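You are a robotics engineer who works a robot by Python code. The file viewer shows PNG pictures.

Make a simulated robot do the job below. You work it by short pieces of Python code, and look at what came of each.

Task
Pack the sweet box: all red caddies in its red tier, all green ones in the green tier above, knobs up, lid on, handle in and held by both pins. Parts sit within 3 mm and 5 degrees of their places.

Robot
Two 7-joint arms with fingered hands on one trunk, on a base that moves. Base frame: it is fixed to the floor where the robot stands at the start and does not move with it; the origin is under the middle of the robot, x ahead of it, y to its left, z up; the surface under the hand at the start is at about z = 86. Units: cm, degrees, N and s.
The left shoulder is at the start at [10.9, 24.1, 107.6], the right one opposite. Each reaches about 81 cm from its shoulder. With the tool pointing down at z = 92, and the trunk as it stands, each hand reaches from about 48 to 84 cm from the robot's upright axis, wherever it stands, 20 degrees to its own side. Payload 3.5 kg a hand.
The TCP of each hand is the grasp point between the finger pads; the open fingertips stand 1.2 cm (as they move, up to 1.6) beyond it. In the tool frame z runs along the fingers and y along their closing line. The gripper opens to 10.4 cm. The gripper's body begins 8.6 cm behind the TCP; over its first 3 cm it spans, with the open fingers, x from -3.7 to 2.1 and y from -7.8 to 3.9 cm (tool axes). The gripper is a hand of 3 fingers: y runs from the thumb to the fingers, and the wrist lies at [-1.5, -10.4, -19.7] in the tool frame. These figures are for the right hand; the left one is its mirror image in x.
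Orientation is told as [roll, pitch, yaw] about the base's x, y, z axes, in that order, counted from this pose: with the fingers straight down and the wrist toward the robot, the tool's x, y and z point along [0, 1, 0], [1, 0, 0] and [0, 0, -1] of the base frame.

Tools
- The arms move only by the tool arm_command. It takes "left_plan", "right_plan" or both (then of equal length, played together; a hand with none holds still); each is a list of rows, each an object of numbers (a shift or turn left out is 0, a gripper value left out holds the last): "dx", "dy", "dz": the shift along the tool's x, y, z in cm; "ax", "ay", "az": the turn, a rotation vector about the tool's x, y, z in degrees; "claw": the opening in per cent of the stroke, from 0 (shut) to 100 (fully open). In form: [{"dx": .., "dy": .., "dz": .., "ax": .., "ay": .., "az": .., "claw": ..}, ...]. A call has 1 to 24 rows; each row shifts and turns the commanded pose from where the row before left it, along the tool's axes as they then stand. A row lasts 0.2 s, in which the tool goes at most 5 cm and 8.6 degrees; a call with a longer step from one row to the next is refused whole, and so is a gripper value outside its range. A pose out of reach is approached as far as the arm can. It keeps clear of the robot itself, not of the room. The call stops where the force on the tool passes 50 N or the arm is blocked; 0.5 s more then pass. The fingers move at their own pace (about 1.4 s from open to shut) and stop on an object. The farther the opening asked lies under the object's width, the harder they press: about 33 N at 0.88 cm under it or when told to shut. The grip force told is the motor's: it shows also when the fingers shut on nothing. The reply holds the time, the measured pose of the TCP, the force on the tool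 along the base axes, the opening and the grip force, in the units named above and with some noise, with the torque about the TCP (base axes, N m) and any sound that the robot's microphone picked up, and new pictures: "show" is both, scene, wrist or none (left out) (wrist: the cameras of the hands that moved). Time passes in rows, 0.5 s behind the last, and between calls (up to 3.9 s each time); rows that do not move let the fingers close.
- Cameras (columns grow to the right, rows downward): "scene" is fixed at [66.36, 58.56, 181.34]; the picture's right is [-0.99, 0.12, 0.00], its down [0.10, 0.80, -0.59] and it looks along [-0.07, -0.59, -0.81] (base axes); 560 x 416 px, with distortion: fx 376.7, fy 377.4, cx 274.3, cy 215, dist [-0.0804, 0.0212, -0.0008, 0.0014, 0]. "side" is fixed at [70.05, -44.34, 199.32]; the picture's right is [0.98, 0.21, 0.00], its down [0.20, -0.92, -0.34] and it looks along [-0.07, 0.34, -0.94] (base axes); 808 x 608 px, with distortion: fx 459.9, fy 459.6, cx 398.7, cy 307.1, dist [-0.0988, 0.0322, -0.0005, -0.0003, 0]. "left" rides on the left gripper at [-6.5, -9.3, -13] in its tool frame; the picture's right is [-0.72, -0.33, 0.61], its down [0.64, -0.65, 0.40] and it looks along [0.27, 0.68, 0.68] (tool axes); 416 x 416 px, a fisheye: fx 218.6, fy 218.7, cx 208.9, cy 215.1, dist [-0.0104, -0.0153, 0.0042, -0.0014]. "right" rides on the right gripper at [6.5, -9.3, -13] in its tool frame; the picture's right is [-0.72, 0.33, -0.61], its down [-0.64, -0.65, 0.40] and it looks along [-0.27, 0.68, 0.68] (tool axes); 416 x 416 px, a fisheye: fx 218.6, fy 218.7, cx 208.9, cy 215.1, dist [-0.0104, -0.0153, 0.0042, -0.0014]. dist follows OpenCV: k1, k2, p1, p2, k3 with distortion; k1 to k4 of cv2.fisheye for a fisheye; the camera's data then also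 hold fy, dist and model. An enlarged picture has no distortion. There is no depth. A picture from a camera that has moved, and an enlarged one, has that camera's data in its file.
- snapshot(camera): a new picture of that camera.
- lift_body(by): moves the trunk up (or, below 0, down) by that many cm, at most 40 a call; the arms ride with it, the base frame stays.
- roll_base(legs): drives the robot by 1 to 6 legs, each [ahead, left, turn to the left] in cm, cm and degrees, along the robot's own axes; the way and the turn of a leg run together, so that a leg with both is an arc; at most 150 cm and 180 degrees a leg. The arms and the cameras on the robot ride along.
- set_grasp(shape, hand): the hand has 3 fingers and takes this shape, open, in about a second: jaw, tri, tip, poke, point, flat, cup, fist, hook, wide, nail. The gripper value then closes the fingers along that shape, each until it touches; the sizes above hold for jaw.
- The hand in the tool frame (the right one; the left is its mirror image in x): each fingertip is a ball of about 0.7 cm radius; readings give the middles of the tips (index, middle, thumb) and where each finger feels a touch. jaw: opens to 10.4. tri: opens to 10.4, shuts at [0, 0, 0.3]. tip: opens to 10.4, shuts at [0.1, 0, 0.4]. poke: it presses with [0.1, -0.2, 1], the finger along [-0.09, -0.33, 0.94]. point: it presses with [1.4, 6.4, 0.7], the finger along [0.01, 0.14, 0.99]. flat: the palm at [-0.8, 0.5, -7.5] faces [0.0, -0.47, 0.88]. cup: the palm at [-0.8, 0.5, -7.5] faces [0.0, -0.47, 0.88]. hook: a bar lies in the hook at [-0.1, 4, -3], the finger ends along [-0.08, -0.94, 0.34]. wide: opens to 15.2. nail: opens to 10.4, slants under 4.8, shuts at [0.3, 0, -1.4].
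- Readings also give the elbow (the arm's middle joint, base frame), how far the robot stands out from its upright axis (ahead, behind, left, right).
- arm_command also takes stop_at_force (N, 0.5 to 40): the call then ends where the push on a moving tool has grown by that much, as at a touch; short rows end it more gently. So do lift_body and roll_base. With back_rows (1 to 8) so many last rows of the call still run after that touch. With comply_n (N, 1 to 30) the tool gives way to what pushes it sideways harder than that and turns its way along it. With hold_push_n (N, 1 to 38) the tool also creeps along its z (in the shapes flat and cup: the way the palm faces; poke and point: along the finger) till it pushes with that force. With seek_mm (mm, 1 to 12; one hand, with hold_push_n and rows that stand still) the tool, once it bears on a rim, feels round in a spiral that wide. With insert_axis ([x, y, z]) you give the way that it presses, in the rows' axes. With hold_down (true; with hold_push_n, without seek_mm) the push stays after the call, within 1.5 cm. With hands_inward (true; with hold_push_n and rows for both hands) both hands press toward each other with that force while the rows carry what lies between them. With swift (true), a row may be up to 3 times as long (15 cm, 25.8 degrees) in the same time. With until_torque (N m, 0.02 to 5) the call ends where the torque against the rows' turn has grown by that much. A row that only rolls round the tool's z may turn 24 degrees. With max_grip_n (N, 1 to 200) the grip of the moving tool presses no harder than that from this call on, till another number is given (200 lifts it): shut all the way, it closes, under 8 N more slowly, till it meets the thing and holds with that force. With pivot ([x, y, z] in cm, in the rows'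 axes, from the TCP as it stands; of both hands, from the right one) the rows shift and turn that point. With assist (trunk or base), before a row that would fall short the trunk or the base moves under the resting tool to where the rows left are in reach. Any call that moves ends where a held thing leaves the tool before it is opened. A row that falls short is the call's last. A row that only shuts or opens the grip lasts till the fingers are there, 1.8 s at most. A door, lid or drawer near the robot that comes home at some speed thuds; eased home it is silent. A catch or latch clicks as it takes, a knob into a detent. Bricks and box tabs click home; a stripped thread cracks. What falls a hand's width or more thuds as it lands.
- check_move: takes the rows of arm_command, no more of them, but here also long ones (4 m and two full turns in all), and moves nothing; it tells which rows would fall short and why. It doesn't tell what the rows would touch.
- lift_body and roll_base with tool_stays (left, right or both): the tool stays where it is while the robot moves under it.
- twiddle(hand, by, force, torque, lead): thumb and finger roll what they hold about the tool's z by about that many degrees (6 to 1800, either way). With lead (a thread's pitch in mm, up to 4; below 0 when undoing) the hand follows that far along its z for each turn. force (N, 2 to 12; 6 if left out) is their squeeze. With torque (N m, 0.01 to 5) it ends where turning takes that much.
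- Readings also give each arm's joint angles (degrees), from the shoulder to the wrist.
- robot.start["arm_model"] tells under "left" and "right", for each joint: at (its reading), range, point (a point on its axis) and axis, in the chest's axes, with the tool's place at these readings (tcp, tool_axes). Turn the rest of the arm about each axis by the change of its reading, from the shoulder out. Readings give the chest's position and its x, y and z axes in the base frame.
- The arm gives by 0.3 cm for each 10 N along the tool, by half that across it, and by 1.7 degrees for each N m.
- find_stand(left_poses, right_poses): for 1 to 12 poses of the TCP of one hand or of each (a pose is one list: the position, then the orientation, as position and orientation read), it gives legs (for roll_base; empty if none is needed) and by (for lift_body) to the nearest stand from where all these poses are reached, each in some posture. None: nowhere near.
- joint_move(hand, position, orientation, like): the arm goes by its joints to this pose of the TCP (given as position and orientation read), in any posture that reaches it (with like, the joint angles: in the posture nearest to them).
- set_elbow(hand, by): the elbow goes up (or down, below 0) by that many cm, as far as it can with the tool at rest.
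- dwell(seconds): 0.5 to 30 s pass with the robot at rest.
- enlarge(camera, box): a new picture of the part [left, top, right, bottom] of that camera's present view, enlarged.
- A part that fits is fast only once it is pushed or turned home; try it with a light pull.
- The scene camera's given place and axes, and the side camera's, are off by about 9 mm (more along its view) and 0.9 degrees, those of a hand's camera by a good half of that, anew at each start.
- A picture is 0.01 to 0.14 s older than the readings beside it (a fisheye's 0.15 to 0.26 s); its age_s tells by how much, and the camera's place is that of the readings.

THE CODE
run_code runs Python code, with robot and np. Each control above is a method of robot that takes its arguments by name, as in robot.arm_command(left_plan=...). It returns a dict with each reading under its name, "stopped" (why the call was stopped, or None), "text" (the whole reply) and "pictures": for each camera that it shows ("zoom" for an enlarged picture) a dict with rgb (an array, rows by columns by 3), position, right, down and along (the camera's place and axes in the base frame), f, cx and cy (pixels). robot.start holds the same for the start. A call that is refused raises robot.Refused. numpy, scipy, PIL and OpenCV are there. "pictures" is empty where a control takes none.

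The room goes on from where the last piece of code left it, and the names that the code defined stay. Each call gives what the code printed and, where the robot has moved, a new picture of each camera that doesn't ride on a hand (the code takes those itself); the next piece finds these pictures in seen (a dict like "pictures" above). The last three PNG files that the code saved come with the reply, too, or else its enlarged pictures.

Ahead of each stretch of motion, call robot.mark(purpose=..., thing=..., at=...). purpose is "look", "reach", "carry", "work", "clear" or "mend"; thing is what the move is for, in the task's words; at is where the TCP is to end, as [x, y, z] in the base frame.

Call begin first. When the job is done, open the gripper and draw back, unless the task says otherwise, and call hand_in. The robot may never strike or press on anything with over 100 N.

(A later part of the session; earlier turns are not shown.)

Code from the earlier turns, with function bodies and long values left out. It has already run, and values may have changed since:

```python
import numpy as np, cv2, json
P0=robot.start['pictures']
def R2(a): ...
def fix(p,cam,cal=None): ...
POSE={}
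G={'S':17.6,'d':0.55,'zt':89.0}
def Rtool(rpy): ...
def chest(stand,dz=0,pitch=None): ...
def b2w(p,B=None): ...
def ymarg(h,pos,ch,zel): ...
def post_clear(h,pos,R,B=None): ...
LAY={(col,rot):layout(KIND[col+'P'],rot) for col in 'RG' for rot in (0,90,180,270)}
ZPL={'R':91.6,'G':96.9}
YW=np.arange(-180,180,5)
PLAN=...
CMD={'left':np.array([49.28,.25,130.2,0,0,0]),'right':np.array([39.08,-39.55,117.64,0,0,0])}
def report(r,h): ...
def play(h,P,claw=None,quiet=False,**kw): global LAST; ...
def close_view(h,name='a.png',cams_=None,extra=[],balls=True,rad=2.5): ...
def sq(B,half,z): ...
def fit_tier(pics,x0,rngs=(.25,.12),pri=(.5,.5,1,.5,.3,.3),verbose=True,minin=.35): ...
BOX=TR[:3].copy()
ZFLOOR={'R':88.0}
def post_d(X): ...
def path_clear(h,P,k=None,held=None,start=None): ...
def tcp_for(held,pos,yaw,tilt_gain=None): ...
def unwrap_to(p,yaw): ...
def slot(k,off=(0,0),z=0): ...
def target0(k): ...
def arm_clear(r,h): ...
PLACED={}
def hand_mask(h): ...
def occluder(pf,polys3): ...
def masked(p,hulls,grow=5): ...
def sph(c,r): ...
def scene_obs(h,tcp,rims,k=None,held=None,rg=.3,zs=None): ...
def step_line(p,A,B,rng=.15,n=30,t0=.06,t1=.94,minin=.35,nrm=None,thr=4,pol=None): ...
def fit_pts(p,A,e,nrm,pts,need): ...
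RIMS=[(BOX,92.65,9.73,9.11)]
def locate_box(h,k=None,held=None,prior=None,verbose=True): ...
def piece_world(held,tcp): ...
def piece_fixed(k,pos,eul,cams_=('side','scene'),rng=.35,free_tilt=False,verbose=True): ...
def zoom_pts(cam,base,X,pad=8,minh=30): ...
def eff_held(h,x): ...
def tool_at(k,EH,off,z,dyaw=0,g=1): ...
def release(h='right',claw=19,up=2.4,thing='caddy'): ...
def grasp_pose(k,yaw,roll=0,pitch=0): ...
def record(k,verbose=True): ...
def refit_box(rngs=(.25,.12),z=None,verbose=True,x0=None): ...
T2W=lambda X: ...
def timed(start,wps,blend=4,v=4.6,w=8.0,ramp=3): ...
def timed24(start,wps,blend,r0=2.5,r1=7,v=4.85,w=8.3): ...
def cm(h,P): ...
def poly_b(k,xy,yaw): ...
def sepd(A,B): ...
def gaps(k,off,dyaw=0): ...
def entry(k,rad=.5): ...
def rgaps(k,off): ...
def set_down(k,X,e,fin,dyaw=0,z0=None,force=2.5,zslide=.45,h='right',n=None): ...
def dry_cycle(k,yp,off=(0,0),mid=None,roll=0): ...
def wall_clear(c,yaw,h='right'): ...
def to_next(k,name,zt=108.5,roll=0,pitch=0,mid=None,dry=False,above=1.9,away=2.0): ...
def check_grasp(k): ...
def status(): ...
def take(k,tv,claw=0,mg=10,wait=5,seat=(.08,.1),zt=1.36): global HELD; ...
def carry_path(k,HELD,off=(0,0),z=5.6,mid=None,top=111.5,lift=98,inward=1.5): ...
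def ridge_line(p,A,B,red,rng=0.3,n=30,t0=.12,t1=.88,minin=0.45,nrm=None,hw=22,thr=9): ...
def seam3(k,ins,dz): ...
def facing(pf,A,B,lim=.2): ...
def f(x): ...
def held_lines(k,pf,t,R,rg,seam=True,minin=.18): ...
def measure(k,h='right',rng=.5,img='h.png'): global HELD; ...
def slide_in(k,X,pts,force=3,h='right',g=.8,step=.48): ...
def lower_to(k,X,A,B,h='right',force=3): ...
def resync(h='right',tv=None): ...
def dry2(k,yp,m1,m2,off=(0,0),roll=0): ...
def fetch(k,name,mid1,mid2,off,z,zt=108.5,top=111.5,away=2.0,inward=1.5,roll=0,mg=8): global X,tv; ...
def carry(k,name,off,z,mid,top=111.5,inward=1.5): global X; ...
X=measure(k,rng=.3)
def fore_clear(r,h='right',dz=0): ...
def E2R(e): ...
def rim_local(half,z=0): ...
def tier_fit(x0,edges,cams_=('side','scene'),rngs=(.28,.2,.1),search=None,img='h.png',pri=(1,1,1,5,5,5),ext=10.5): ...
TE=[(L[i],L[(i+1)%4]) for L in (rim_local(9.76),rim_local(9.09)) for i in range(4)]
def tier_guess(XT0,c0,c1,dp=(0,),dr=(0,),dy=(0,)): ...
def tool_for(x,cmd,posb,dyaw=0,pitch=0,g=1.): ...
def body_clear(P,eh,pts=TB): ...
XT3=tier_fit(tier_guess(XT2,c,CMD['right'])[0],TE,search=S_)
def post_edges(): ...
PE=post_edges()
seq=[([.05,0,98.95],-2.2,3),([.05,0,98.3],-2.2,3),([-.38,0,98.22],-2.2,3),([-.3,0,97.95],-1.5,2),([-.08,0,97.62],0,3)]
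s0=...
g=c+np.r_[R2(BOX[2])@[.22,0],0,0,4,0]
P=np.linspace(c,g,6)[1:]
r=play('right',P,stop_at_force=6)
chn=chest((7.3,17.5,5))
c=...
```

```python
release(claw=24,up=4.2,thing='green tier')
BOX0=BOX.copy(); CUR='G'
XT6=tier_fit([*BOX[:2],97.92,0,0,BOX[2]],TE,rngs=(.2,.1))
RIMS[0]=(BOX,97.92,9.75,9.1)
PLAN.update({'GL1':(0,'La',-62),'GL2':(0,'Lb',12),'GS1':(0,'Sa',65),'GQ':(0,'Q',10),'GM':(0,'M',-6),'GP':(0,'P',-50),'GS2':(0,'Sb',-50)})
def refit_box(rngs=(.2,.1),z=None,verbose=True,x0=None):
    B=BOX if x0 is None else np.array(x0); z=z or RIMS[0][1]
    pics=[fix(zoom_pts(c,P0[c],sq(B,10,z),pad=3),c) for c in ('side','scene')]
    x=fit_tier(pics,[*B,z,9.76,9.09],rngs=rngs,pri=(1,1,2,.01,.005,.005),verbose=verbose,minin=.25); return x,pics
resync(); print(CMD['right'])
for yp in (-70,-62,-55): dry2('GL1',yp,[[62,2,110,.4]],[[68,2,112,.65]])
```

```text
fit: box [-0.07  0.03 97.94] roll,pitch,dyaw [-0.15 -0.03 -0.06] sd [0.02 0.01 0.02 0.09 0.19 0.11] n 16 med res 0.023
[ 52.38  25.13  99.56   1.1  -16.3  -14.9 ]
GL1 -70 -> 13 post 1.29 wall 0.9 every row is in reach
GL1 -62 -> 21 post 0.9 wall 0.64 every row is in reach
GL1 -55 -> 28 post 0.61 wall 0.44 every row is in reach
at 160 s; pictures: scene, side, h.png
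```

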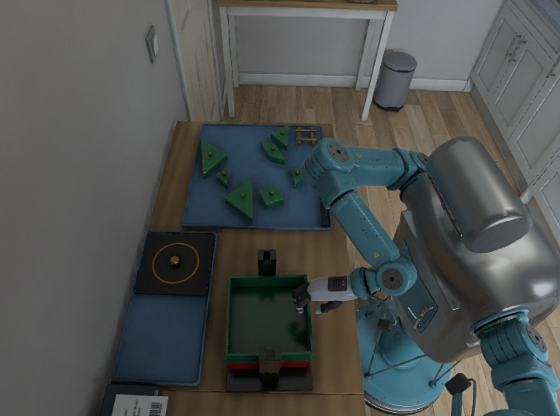

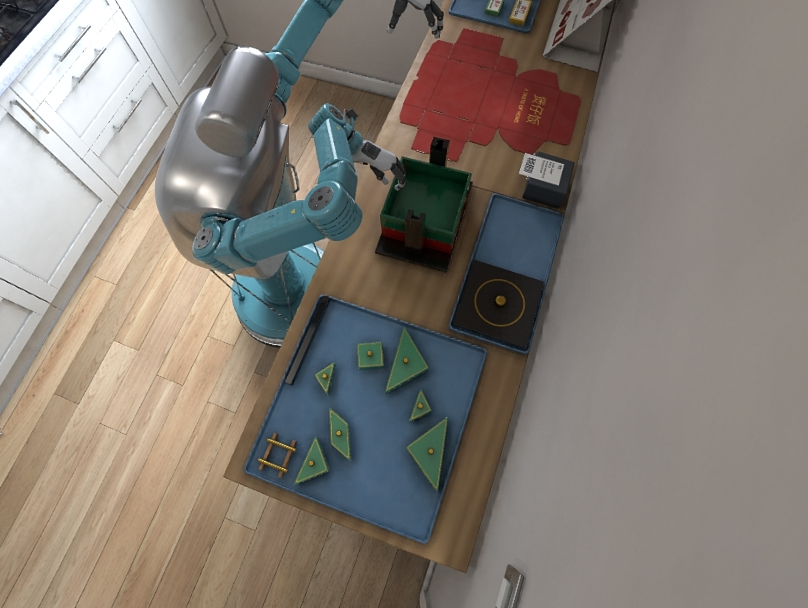

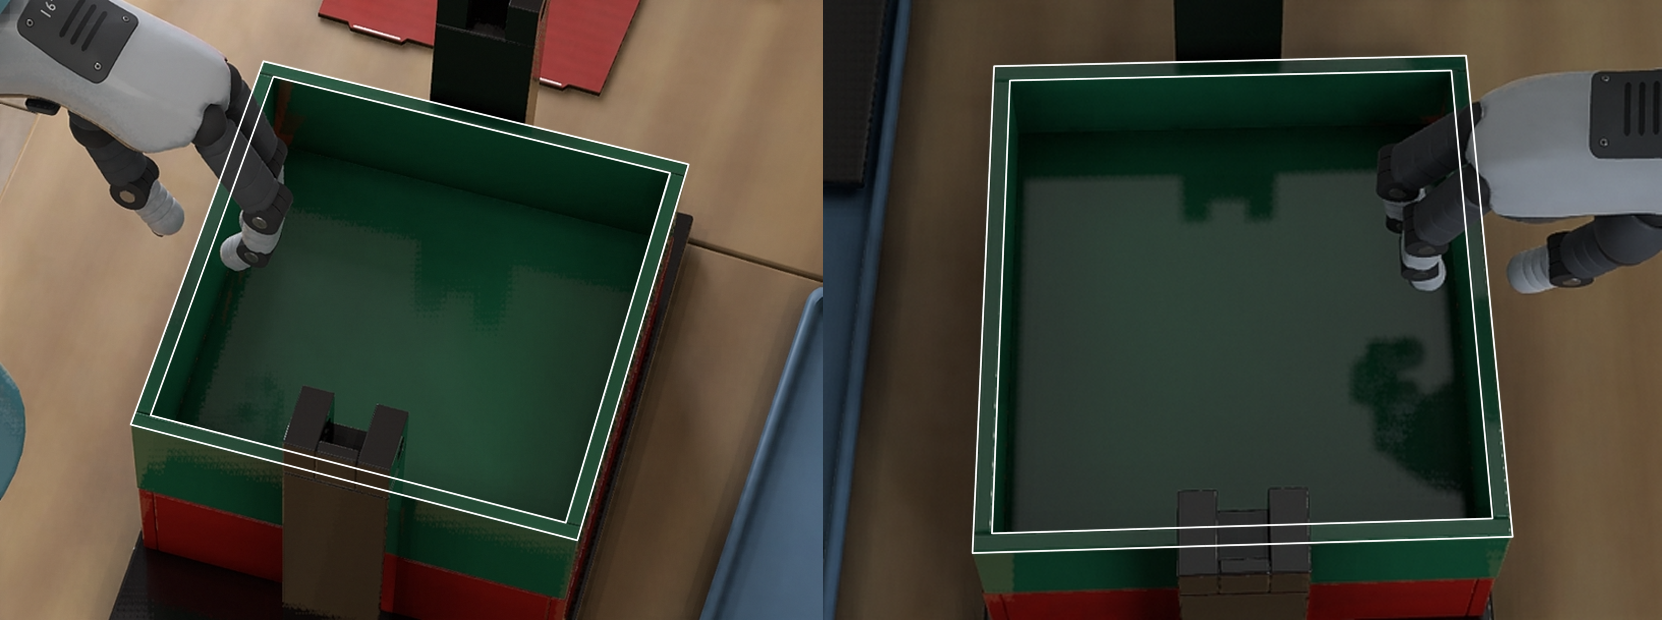

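```python
PLACED_R=dict(PLACED); PLACED.clear()
def status():
    x,_=refit_box(verbose=False); print('box moved',x[:3]-BOX); BOX[:]=x[:3]
    for kk in PLACED: record(kk)
k='GL1'; PLAN[k]=(0,'La',-66)
fetch(k,'large green caddy',[[62,2,110,0,-4,-30]],[[68,2,112,.7]],(0,-1.4),5.5,zt=107.5,top=111.5,away=3,inward=1.0,mg=9)
```

```text
rows 20 clear 4.96 every row is in reach
right t 164.3 stop None | pos [75.11, -38.09, 92.43] [-0.1, 0.1, -65.7] err [ 0.38 -0.06  0.08 -0.1   0.1   0.3 ] 
   F [0.6, 0.7, 0.2] T [-0.01, 0.04, 0.01] open 2.41 grip 0.1 elbow [41.66, -26.26, 111.45] q [117.9, 53.4, -107.9, 49.7, 66.1, -75.7, 70.2]
    {"right joints allow a turn about the tool's z of": [20.0, -70.0]}
box moved [-0.09  0.05 -0.06]
  visual tcp - cmd [ 0.49 -0.06  0.06 -0.24  0.2   0.36] rms 0.61 n 12 knob in tool [-0.19 -0.11  3.32]
right t 167.4 stop None | pos [74.68, -38.03, 90.52] [0.0, 0.0, -65.7] err [ 0.29 -0.08  0.13  0.    0.    0.3 ] 
   F [-0.2, 0.1, -0.7] T [-0.01, 0.02, 0.01] open 0.48 grip 7.5 elbow [41.37, -26.96, 111.26] q [117.0, 54.7, -110.0, 52.6, 66.4, -73.9, 73.0]
    {'left_mean force': [-0.02, 0.1, -0.02], 'right_mean force': [-0.09, -0.06, 0.05], 'right_touch': [[0.61, 0.73, 0.41], [-0.38, 0.37, 0.32], [0.07, -0.57, 0.24]], "right joints allow a turn about the tool's z of": [20.0, -80.0]}
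   tips [[0.78, 1.11, 0.32], [-0.93, 0.47, 0.31], [0.02, -1.26, 0.32]]
  in-hand GL1 edges [0, 1, 2] t [0.13 0.07 1.36] change [ 0.04 -0.03 -0.    0.22  0.02  0.09] sd [0.01 0.02 0.05 0.26 0.49 0.06] rms 0.06
hover [ 62.31  28.83 102.6   -0.    -0.    17.25] rows 22 clear (np.float64(2.78), np.float64(2.64)) every row is in reach
right t 172.3 stop None | pos [62.56, 28.75, 102.72] [0.4, 0.1, 17.2] err [ 0.25 -0.08  0.12  0.4   0.1  -0.05] 
   F [0.2, 0.4, -1.3] T [0.01, 0.0, 0.01] open 0.45 grip 8.8 elbow [46.92, -3.15, 120.97] q [131.6, 5.3, -95.3, 84.1, 82.9, -75.6, 69.9]
    {'right_touch': [[0.73, 0.79, 0.4], [-0.38, 0.32, 0.23], [0.2, -0.44, 0.24]], "right joints allow a turn about the tool's z of": [70.0, -100.0]}
  tcp-cmd [ 0.48  0.02  0.12  0.15  0.11 -0.  ] in tool [0.17 0.18 1.29] 
  piece off [ 0.34 -1.34] z 5.65 tilt [ 3.65 -2.9 ] dyaw 5.26 sd [0.01 0.01 0.02 0.38 0.19 0.08]
  res Ht0:-0.00 Ht1:0.00 St0:0.00 St1:-0.00 St2:-0.01 Ct0:-0.00 Ct1:-0.01 Ct2:-0.00 | scene lines 12
[ 0.   -0.17] 0.37 {'wall': 0.37}
at 172 s; pictures: scene, side, h.png
```

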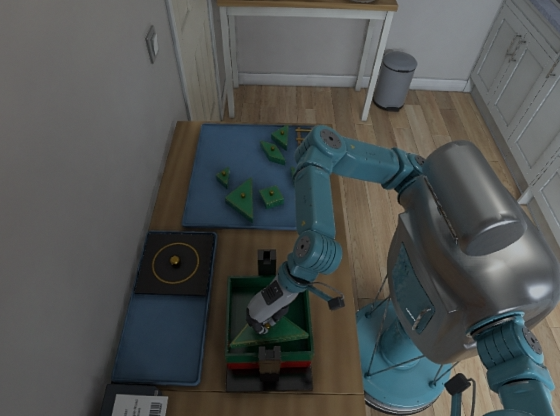

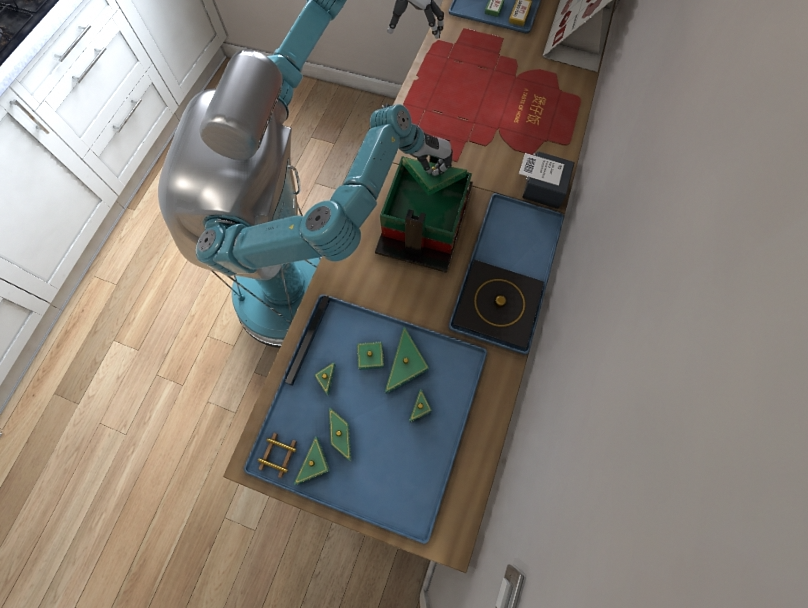

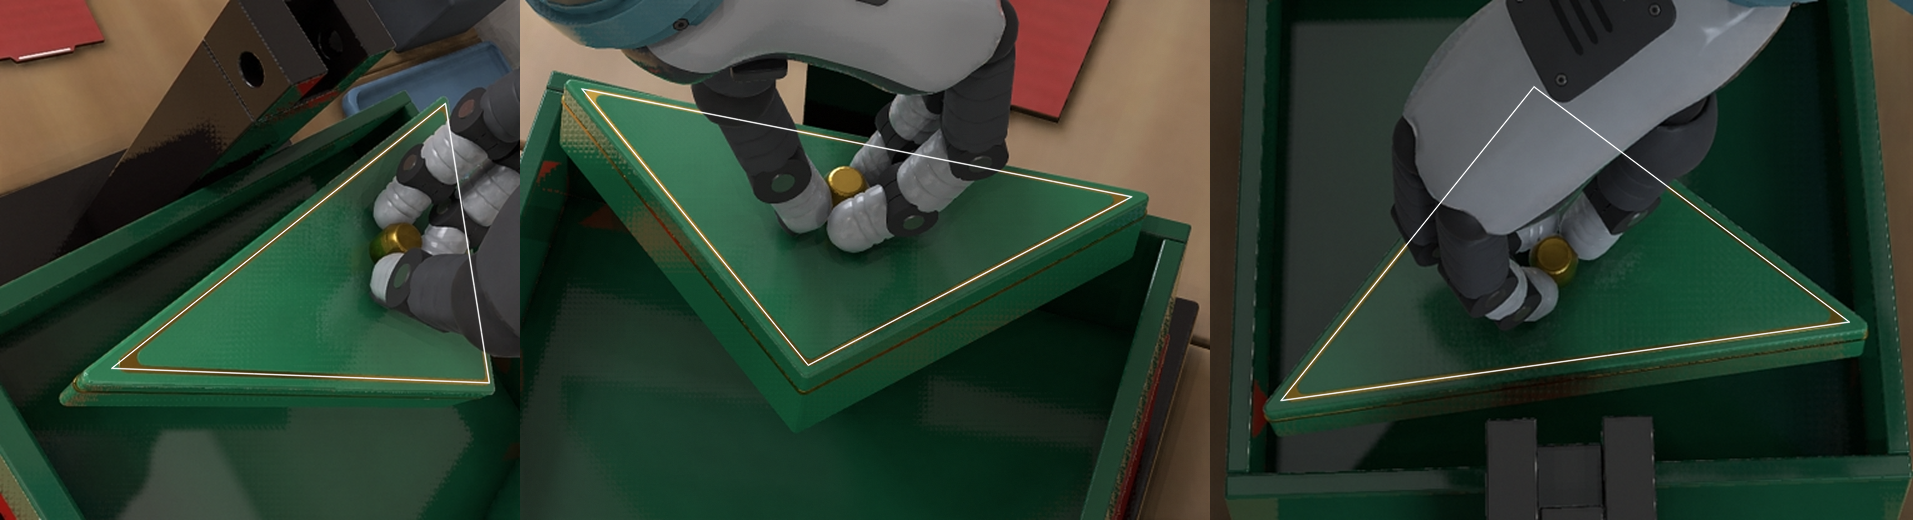

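```python
r=lower_to(k,X,(0,-1.0,5.25),(0,-.55,1.0)); X=measure(k,rng=.3)
```

```text
7 (np.float64(2.38), np.float64(1.72))
right t 175.0 stop None | pos [62.19, 29.52, 97.95] [2.5, -3.2, 12.0] err [ 0.23 -0.12  0.05  0.13  0.26  0.18] 
   F [-0.2, -0.2, -0.9] T [0.01, 0.01, 0.05] open 0.36 grip 8.6 elbow [47.69, -2.82, 119.45] q [128.2, 4.8, -99.1, 91.1, 73.5, -73.7, 85.1]
    {'right_touch': [[0.56, 0.78, 0.43], [-0.38, 0.24, 0.25], [0.23, -0.52, 0.29]], "right joints allow a turn about the tool's z of": [70.0, -120.0]}
  tcp-cmd [0.44 0.01 0.14 0.04 0.18 0.28] in tool [0.14 0.17 1.34] 
  piece off [-0.05 -0.53] z 0.95 tilt [-0.22  0.67] dyaw -2.50 sd [0.01 0.01 0.02 0.4  0.23 0.1 ]
  res Ht0:0.00 Ht1:-0.00 St0:-0.00 St1:0.00 St2:-0.00 Ct0:-0.01 Ct1:-0.00 Ct2:0.00 | scene lines 12
at 175 s; pictures: scene, side, h.png
```

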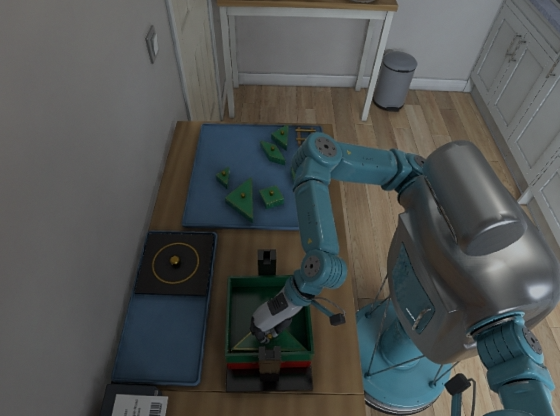

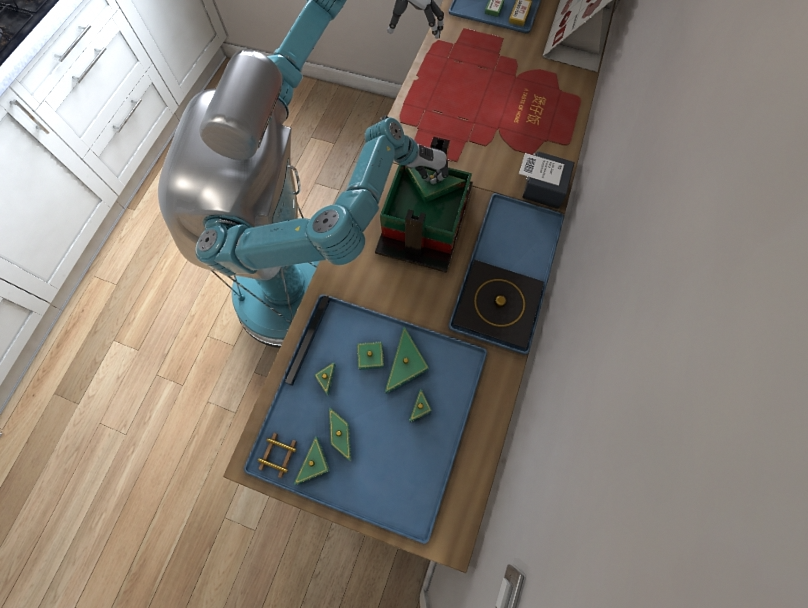

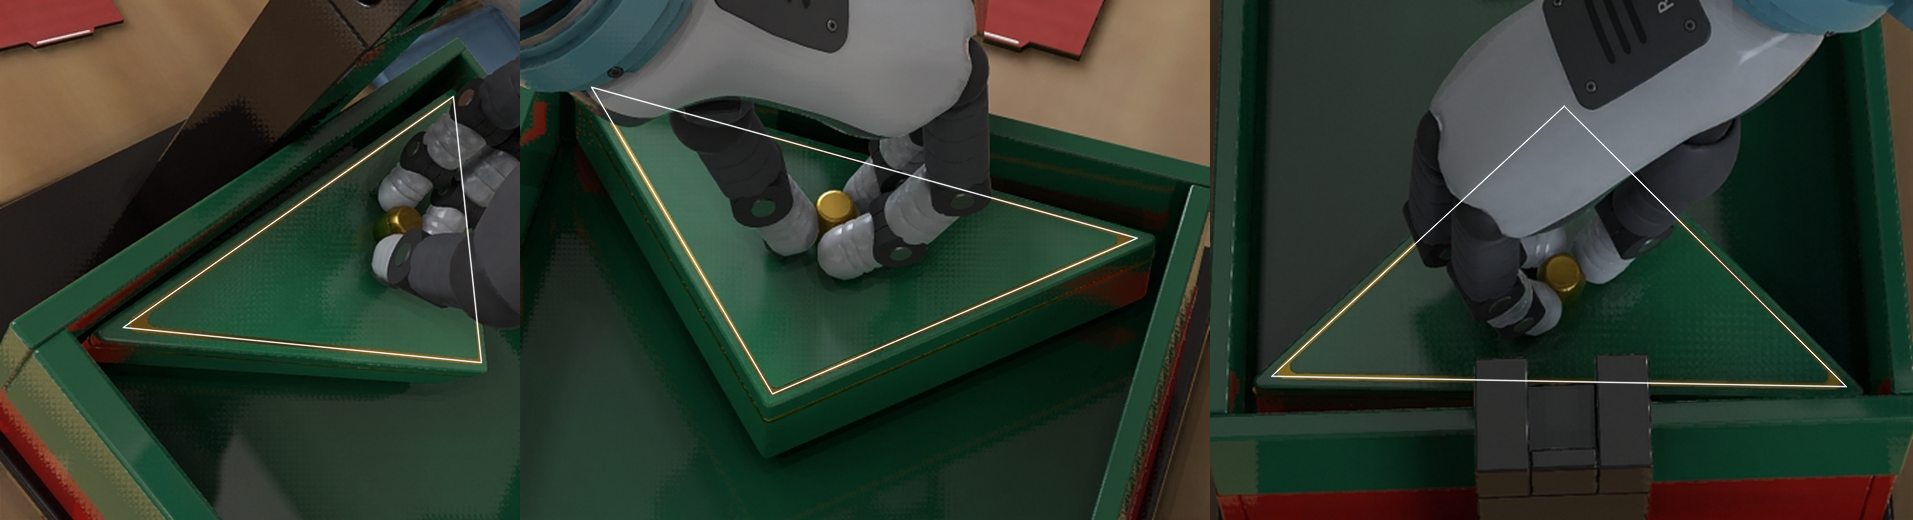

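```python
print(k,X)
r=slide_in(k,X,[(0,-.3,.5),(0,.1,.12),(0,.12,0),(0,.12,-.08)],force=3.5)
print(r['text'] if isinstance(r,dict) else r)
X=measure(k,rng=.3)
print(X)
```

```text
GL1 [ 62.59  29.9   96.72  -0.22   0.67 172.26]
rows 6 clear (np.float64(1.58), np.float64(1.05))
right t 176.5 stop None | pos [62.31, 30.2, 97.15] [1.9, -2.2, 14.4] err [ 0.21 -0.08  0.26 -0.01  0.    0.09] 
   F [-0.5, -0.5, 1.7] T [0.04, 0.0, -0.01] open 0.36 grip 9.3 elbow [47.94, -2.22, 119.08] q [127.9, 3.6, -100.6, 89.0, 74.9, -71.2, 82.2]
    {'right_touch': [[0.66, 0.72, 0.32], [-0.45, 0.35, 0.3], [0.22, -0.41, 0.31]], "right joints allow a turn about the tool's z of": [70.0, -110.0]}
clock: 176.5
left_position: [51.6, 58.5, 118.1]
left_orientation: [0.0, 0.1, 5.0]
left_force: [-1.7, 0.5, 0.1]
left_ft_torque: [0.01, -0.03, 0.04]
left_opening: 10.34
left_grip_force: 0.1
left_shape: jaw
left_fingertips: [[-0.59, 5.69, 0.3], [1.09, 5.85, 0.35], [-0.03, -5.93, 0.17]]
left_joint angles: [138.6, 64.9, -70.9, 96.8, 90.8, -106.5, 31.8]
left_elbow: [25.55, 69.45, 116.8]
right_position: [62.31, 30.2, 97.15]
right_orientation: [1.9, -2.2, 14.4]
right_force: [-0.5, -0.5, 1.7]
right_ft_torque: [0.04, 0.0, -0.01]
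right_opening: 0.36
right_grip_force: 9.3
right_shape: tri
right_fingertips: [[0.95, 1.11, 0.33], [-0.85, 0.41, 0.29], [0.05, -1.0, 0.3]]
right_touch: [[0.66, 0.72, 0.32], [-0.45, 0.35, 0.3], [0.22, -0.41, 0.31]]
right_joint angles: [127.9, 3.6, -100.6, 89.0, 74.9, -71.2, 82.2]
right_elbow: [47.94, -2.22, 119.08]
right joints allow a turn about the tool's z of: [70.0, -110.0]
trunk travel left (down, up): [-17.5, 57.9]
robot x, y, heading: [7.3, 17.49, 5.0]
stands out: [61.0, 24.0, 57.1, 30.1]
chest position: [15.93, 18.23, 107.98]
chest axes: [[0.9646, 0.0844, -0.2497], [-0.0871, 0.9962, 0.0001], [0.2488, 0.0217, 0.9683]]
  tcp-cmd [ 0.44 -0.    0.23 -0.01  0.1   0.22] in tool [0.15 0.17 1.34] 
  piece off [0.   0.09] z 0.02 tilt [-0.03 -0.07] dyaw -0.13 sd [0.01 0.01 0.02 0.41 0.25 0.11]
  res Ht0:0.00 Ht1:0.00 St0:0.00 St1:-0.00 St2:0.00 Ct1:-0.00 Ct2:0.00 | scene lines 8
[ 62.69  30.52  95.79  -0.03  -0.07 174.63]
at 177 s; pictures: scene, side, h.png
```

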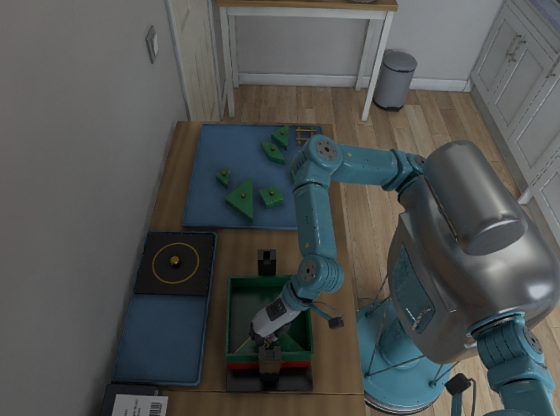

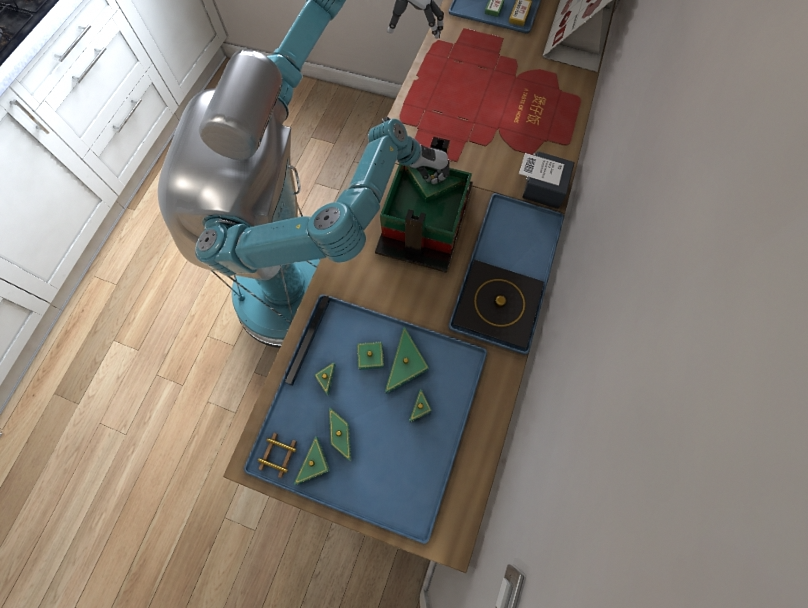

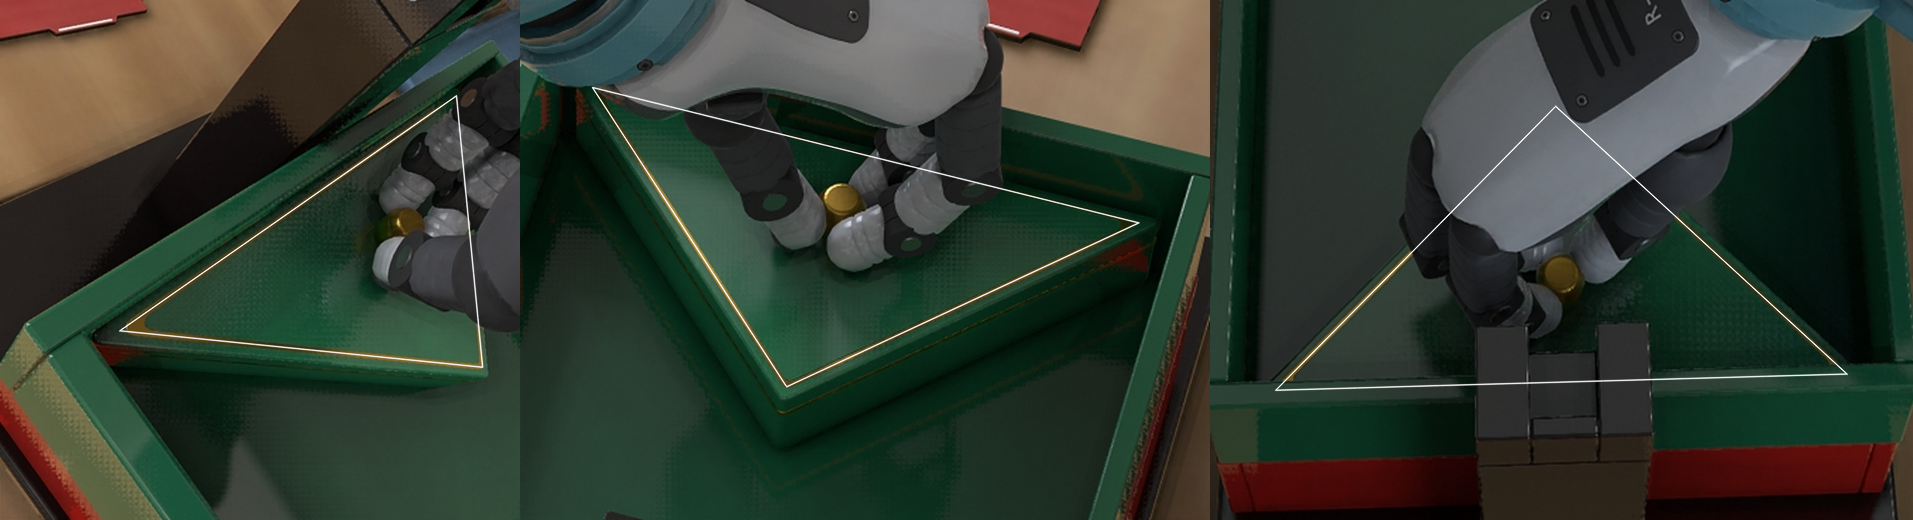

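```python
import inspect
PLACED[k]=(np.r_[X[:2],X[5]],95.77)
r=release(claw=14,thing='large green caddy')
report(r,'right')
k='GL2'; print(entry(k,.8)); 
dry2(k,12,[[66,2,110,.5]],[[66,2,111,.65]],off=(.5,0))
```

```text
right t 178.8 stop None | pos [62.3, 30.15, 99.47] [1.8, -2.2, 14.4] err [ 0.2  -0.13  0.18 -0.11  0.    0.09] 
   F [-1.1, 0.8, -0.4] T [0.0, 0.03, 0.01] open 1.37 grip 0.0 elbow [47.38, -2.43, 120.03] q [129.5, 3.7, -98.4, 87.5, 77.2, -73.0, 79.7]
    {"right joints allow a turn about the tool's z of": [60.0, -110.0]}
(array([ 0.1 , -0.07]), np.float64(0.28))
GL2 12 -> 11 post 7.38 wall 0.84 every row is in reach
at 179 s; pictures: scene, side
```

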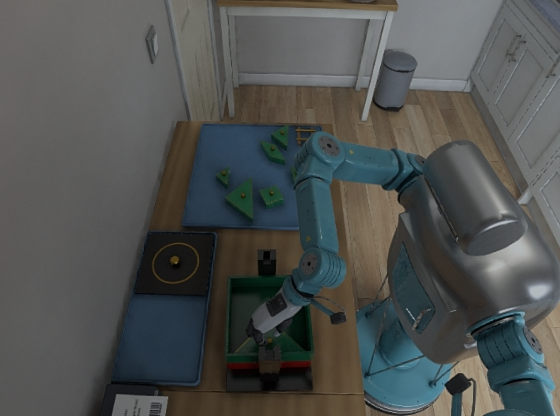

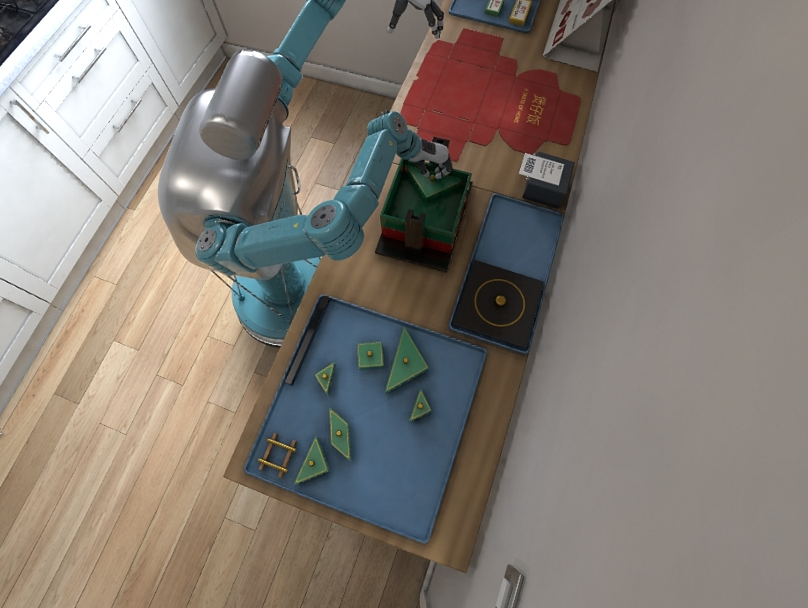

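```python
k='GL2'
fetch(k,'large green caddy',[[65,2,110,0,0,13]],[[65,2,111,.65]],off=(.25,-.05),z=5.5)
```

```text
rows 17 clear 1.58 every row is in reach
right t 182.6 stop None | pos [64.96, -18.38, 92.63] [0.2, 0.0, 12.1] err [ 0.13 -0.03  0.28  0.2   0.    0.1 ] 
   F [0.4, -0.1, 0.2] T [-0.01, 0.02, 0.0] open 2.32 grip 0.0 elbow [30.09, -33.99, 109.43] q [116.4, 80.5, -95.5, 106.7, 80.8, -60.8, 22.0]
    {"right joints allow a turn about the tool's z of": [180.0, -120.0]}
box moved [ 0.   -0.03  0.  ]
  placed GL1 off [-0.01  0.12] z 95.8 dyaw -0.21 edges 5
  visual tcp - cmd [ 0.3  -0.06  0.27  0.09  0.09  0.18] rms 0.42 n 9 knob in tool [0.12 0.05 3.53]
right t 185.5 stop None | pos [64.99, -18.26, 90.4] [0.2, 0.0, 12.1] err [0.23 0.05 0.11 0.2  0.   0.1 ] 
   F [-0.2, 0.4, 0.7] T [0.0, 0.01, 0.0] open 0.38 grip 6.4 elbow [29.73, -34.22, 109.08] q [113.8, 80.9, -96.5, 107.4, 78.8, -57.7, 23.1]
    {'left_mean force': [-0.26, -0.06, -0.08], 'right_mean force': [-0.15, -0.29, 0.68], 'right_touch': [[0.55, 0.71, 0.43], [-0.36, 0.5, 0.22], [0.1, -0.75, 0.37]], "right joints allow a turn about the tool's z of": [170.0, -160.0]}
   tips [[0.95, 1.0, 0.36], [-0.92, 0.85, 0.44], [0.01, -1.12, 0.32]]
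  in-hand GL2 edges [0, 1, 2] t [0.05 0.16 1.3 ] change [-0.03  0.06 -0.06 -0.01 -0.01 -0.17] sd [0.03 0.06 0.06 0.18 1.11 0.65] rms 0.15
hover [ 56.01  24.74 102.54   0.     0.    10.81] rows 18 clear (np.float64(6.73), np.float64(0.98)) every row is in reach
right t 189.4 stop None | pos [56.18, 24.63, 102.77] [0.0, 0.1, 11.0] err [ 0.17 -0.11  0.23  0.    0.1   0.19] 
   F [0.4, -0.5, -0.2] T [-0.02, 0.04, -0.02] open 0.31 grip 7.4 elbow [45.88, -6.87, 123.21] q [135.7, 12.0, -94.2, 103.7, 83.3, -82.4, 87.3]
    {'right_touch': [[0.69, 0.65, 0.45], [-0.41, 0.48, 0.31], [0.14, -0.5, 0.33]], "right joints allow a turn about the tool's z of": [90.0, -150.0]}
  tcp-cmd [ 0.39  0.02  0.22  0.07 -0.56  0.22] in tool [0.07 0.23 1.29] 
  piece off [ 0.5  -0.03] z 5.70 tilt [ 0.46 -1.93] dyaw 5.19 sd [0.01 0.02 0.04 0.27 0.23 0.11]
  res Ht0:0.00 Ht1:0.00 Ht2:0.00 Hs0:0.00 St0:0.00 St1:0.01 Ct0:-0.00 Ct2:-0.00 | scene lines 12
[ 0.1  -0.07] 0.29 {'wall': 0.29, 'GL1': 0.29}
at 189 s; pictures: scene, side, h.png
```

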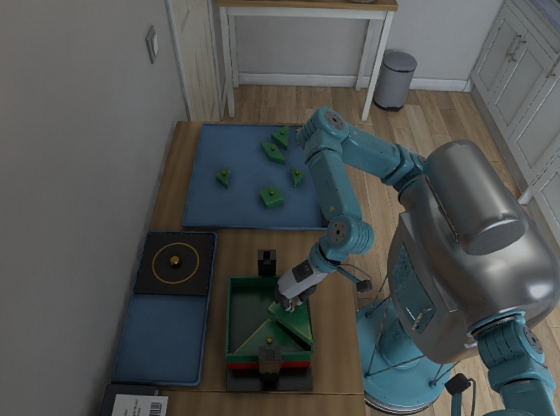

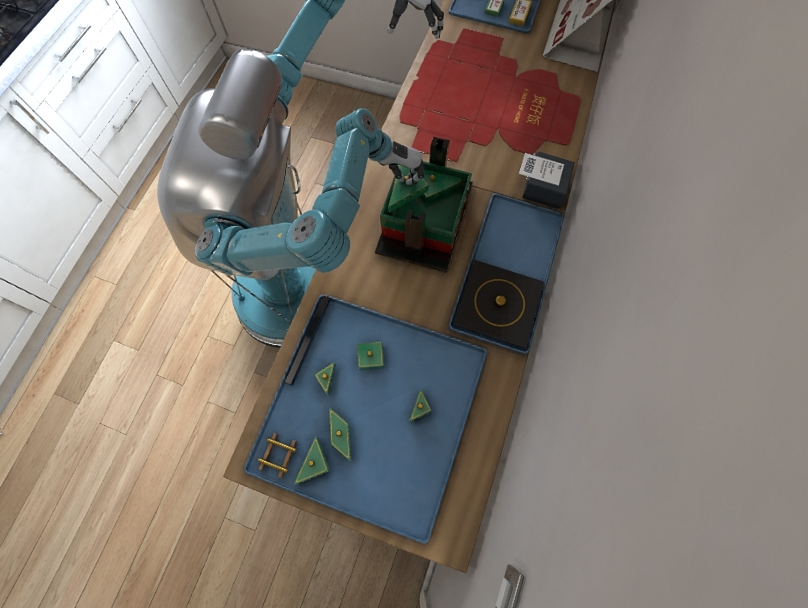

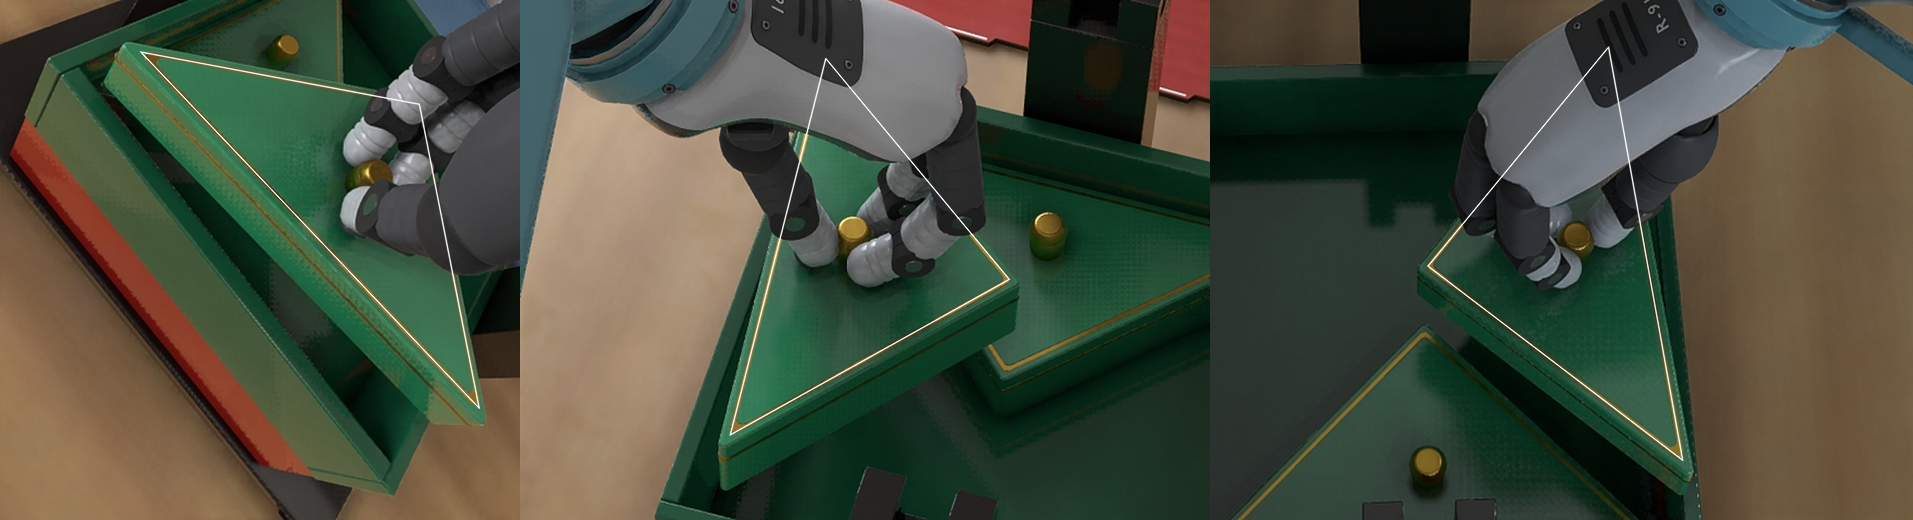

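```python
print(rgaps(k,(.4,0)))
r=lower_to(k,X,(.45,0,5.3),(.3,-.03,2.95)); X=measure(k,rng=.4)
```

```text
{'wall': 0.37, 'GL1': 0.02}
5 (np.float64(7.65), np.float64(4.78))
right t 191.2 stop None | pos [56.05, 24.76, 100.0] [1.9, -0.1, 5.8] err [ 0.24 -0.02  0.21  0.12 -0.18  0.19] 
   F [0.3, 0.1, -2.0] T [0.02, -0.02, -0.01] open 0.23 grip 7.8 elbow [46.5, -6.38, 122.53] q [133.9, 11.1, -97.0, 106.4, 80.5, -82.0, 96.8]
    {'right_touch': [[0.57, 0.59, 0.43], [-0.42, 0.53, 0.34], [0.1, -0.5, 0.34]], "right joints allow a turn about the tool's z of": [100.0, -170.0]}
  tcp-cmd [ 0.42  0.04  0.17  0.06 -0.04  0.21] in tool [0.06 0.21 1.31] 
  piece off [0.29 0.02] z 2.88 tilt [-1.16 -0.02] dyaw -1.05 sd [0.01 0.02 0.03 0.35 0.2  0.11]
  res Ht0:0.00 Ht1:0.00 Ht2:-0.00 Hs0:-0.01 St0:0.01 St1:-0.00 Ct0:-0.00 Ct2:0.00 | scene lines 9
at 191 s; pictures: scene, side, h.png
```

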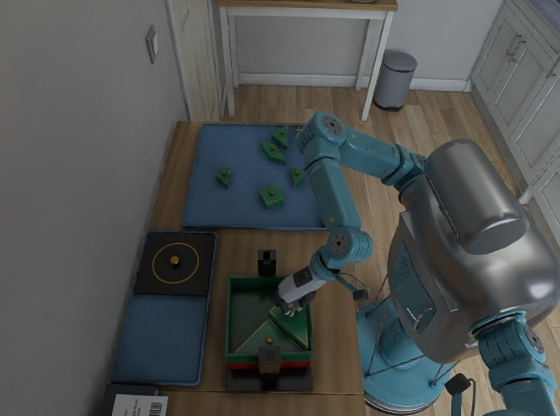

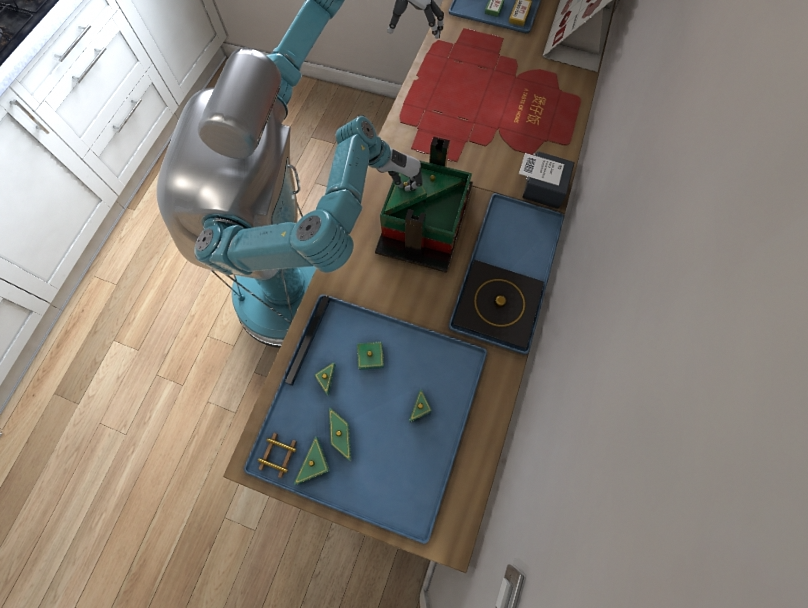

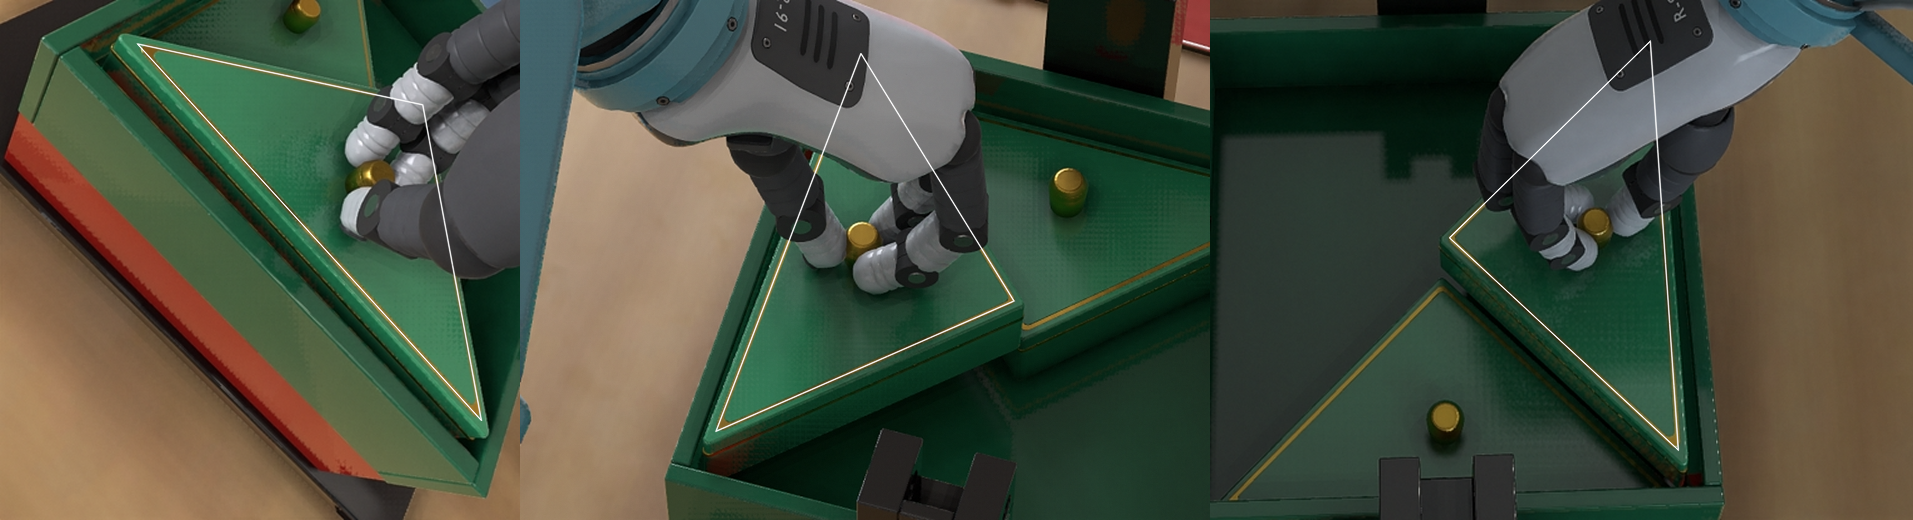

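```python
r=slide_in(k,X,[(.05,-.07,2.75),(.03,-.05,1.5),(-.05,0,.3),(-.08,0,.05),(-.08,0,-.08)],force=3.5); X=measure(k,rng=.3)
```

```text
rows 9 clear (np.float64(7.08), np.float64(5.4))
right t 193.3 stop None | pos [55.78, 24.79, 97.15] [1.1, -0.9, 6.7] err [ 0.36  0.    0.33 -0.15 -0.05  0.04] 
   F [1.2, -0.8, 1.1] T [0.01, -0.01, 0.0] open 0.21 grip 8.1 elbow [47.21, -6.03, 121.0] q [131.5, 10.6, -99.3, 109.6, 76.0, -81.0, 100.0]
    {'right_touch': [[0.67, 0.63, 0.4], [-0.35, 0.46, 0.43], [0.13, -0.6, 0.53]], "right joints allow a turn about the tool's z of": [110.0, -180.0]}
  tcp-cmd [ 0.41  0.04  0.29 -0.1   0.1   0.3 ] in tool [0.07 0.23 1.32] 
  piece off [-0.08 -0.  ] z 0.02 tilt [ 0.08 -0.1 ] dyaw -0.03 sd [0.01 0.02 0.02 0.33 0.19 0.12]
  res Ht1:-0.00 Ht2:0.00 St0:-0.00 St1:-0.00 Ct0:-0.01 Ct2:-0.00 | scene lines 10
at 193 s; pictures: scene, side, h.png
```

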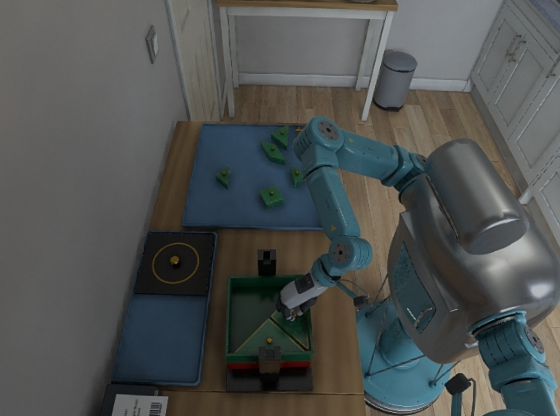

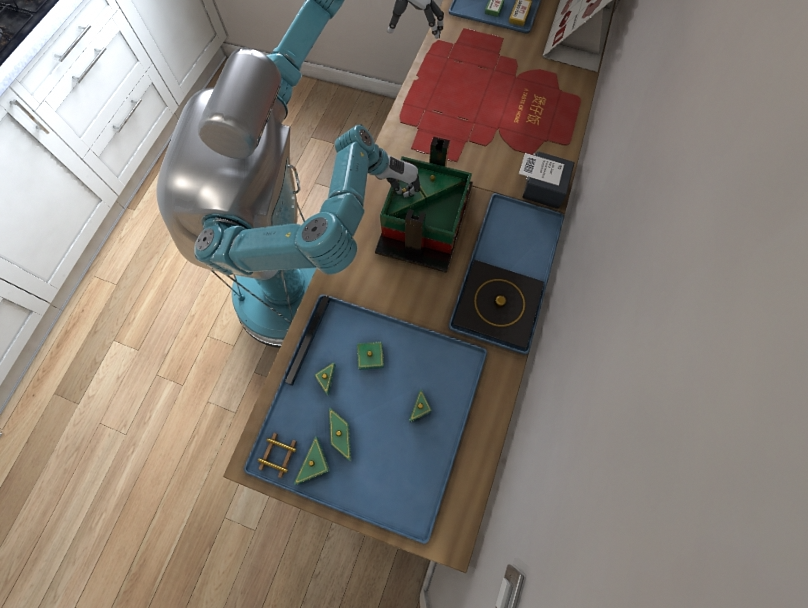

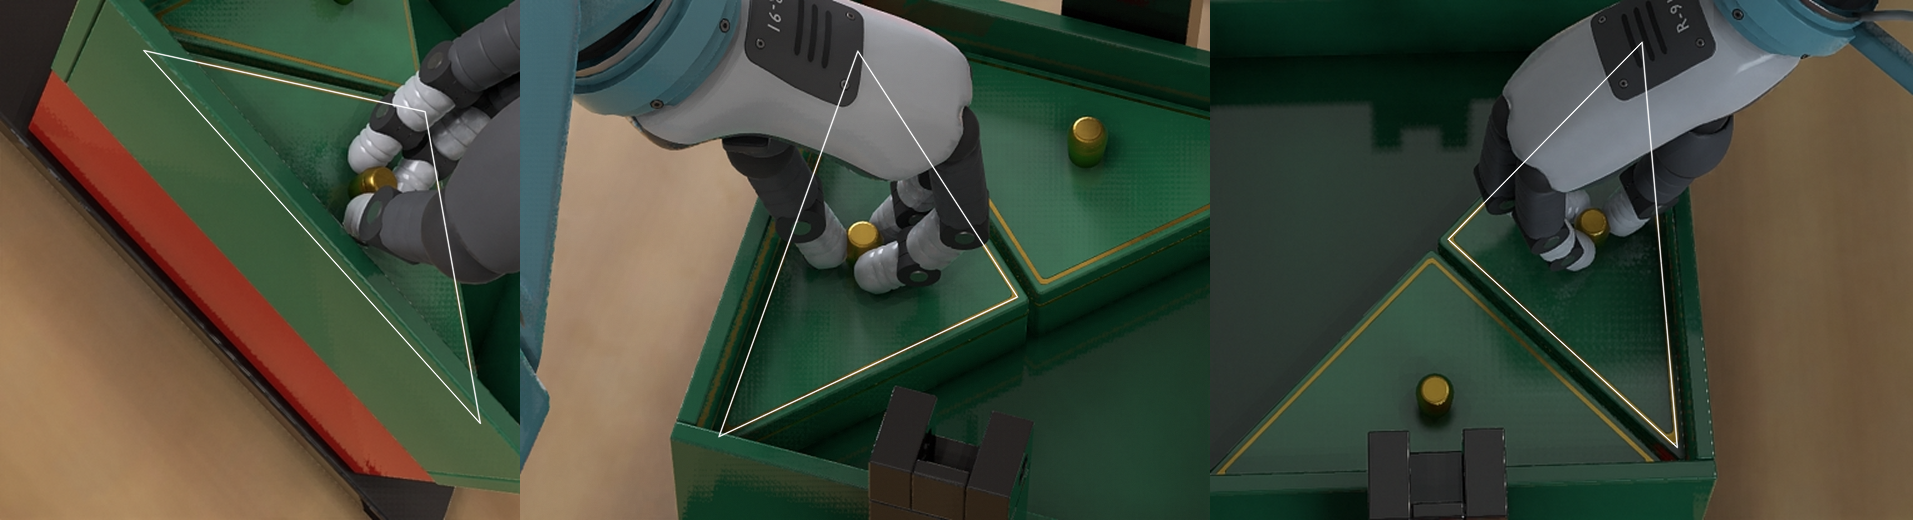

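```python
PLACED[k]=(np.r_[X[:2],X[5]],95.77)
r=release(claw=14,thing='large green caddy')
report(r,'right')
k='GS1'
for o in [(-1.85,-1.65),(-1.85,-1.85),(-1.8,-1.9),(-1.7,-1.85)]: print(o,rgaps(k,o))
dry2(k,65,[[64,2,110,.4],[55,-22,103,.85]],[[55,-22,103,.15],[66,2,111,.65]],off=(-1.85,-1.85))
print(target0(k),G['d'])
```

```text
right t 195.6 stop None | pos [55.63, 24.68, 99.36] [1.1, -0.8, 6.7] err [ 0.21 -0.11  0.14 -0.15  0.05  0.04] 
   F [0.5, 0.3, -0.1] T [0.01, -0.02, 0.02] open 1.42 grip 0.1 elbow [46.19, -6.17, 122.64] q [134.3, 10.9, -97.8, 108.1, 79.5, -81.6, 97.6]
    {"right joints allow a turn about the tool's z of": [100.0, -170.0]}
(-1.85, -1.65) {'GL1': 0.18}
(-1.85, -1.85) {'GL1': 0.32}
(-1.8, -1.9) {'GL1': 0.39}
(-1.7, -1.85) {'GL1': 0.42}
GS1 65 -> 59 post 4.8 wall 0.65 every row is in reach
(array([7.5, 4.5]), 90, 65, np.float64(58.82248856545772)) 0.42888547711068337
at 196 s; pictures: scene, side
```

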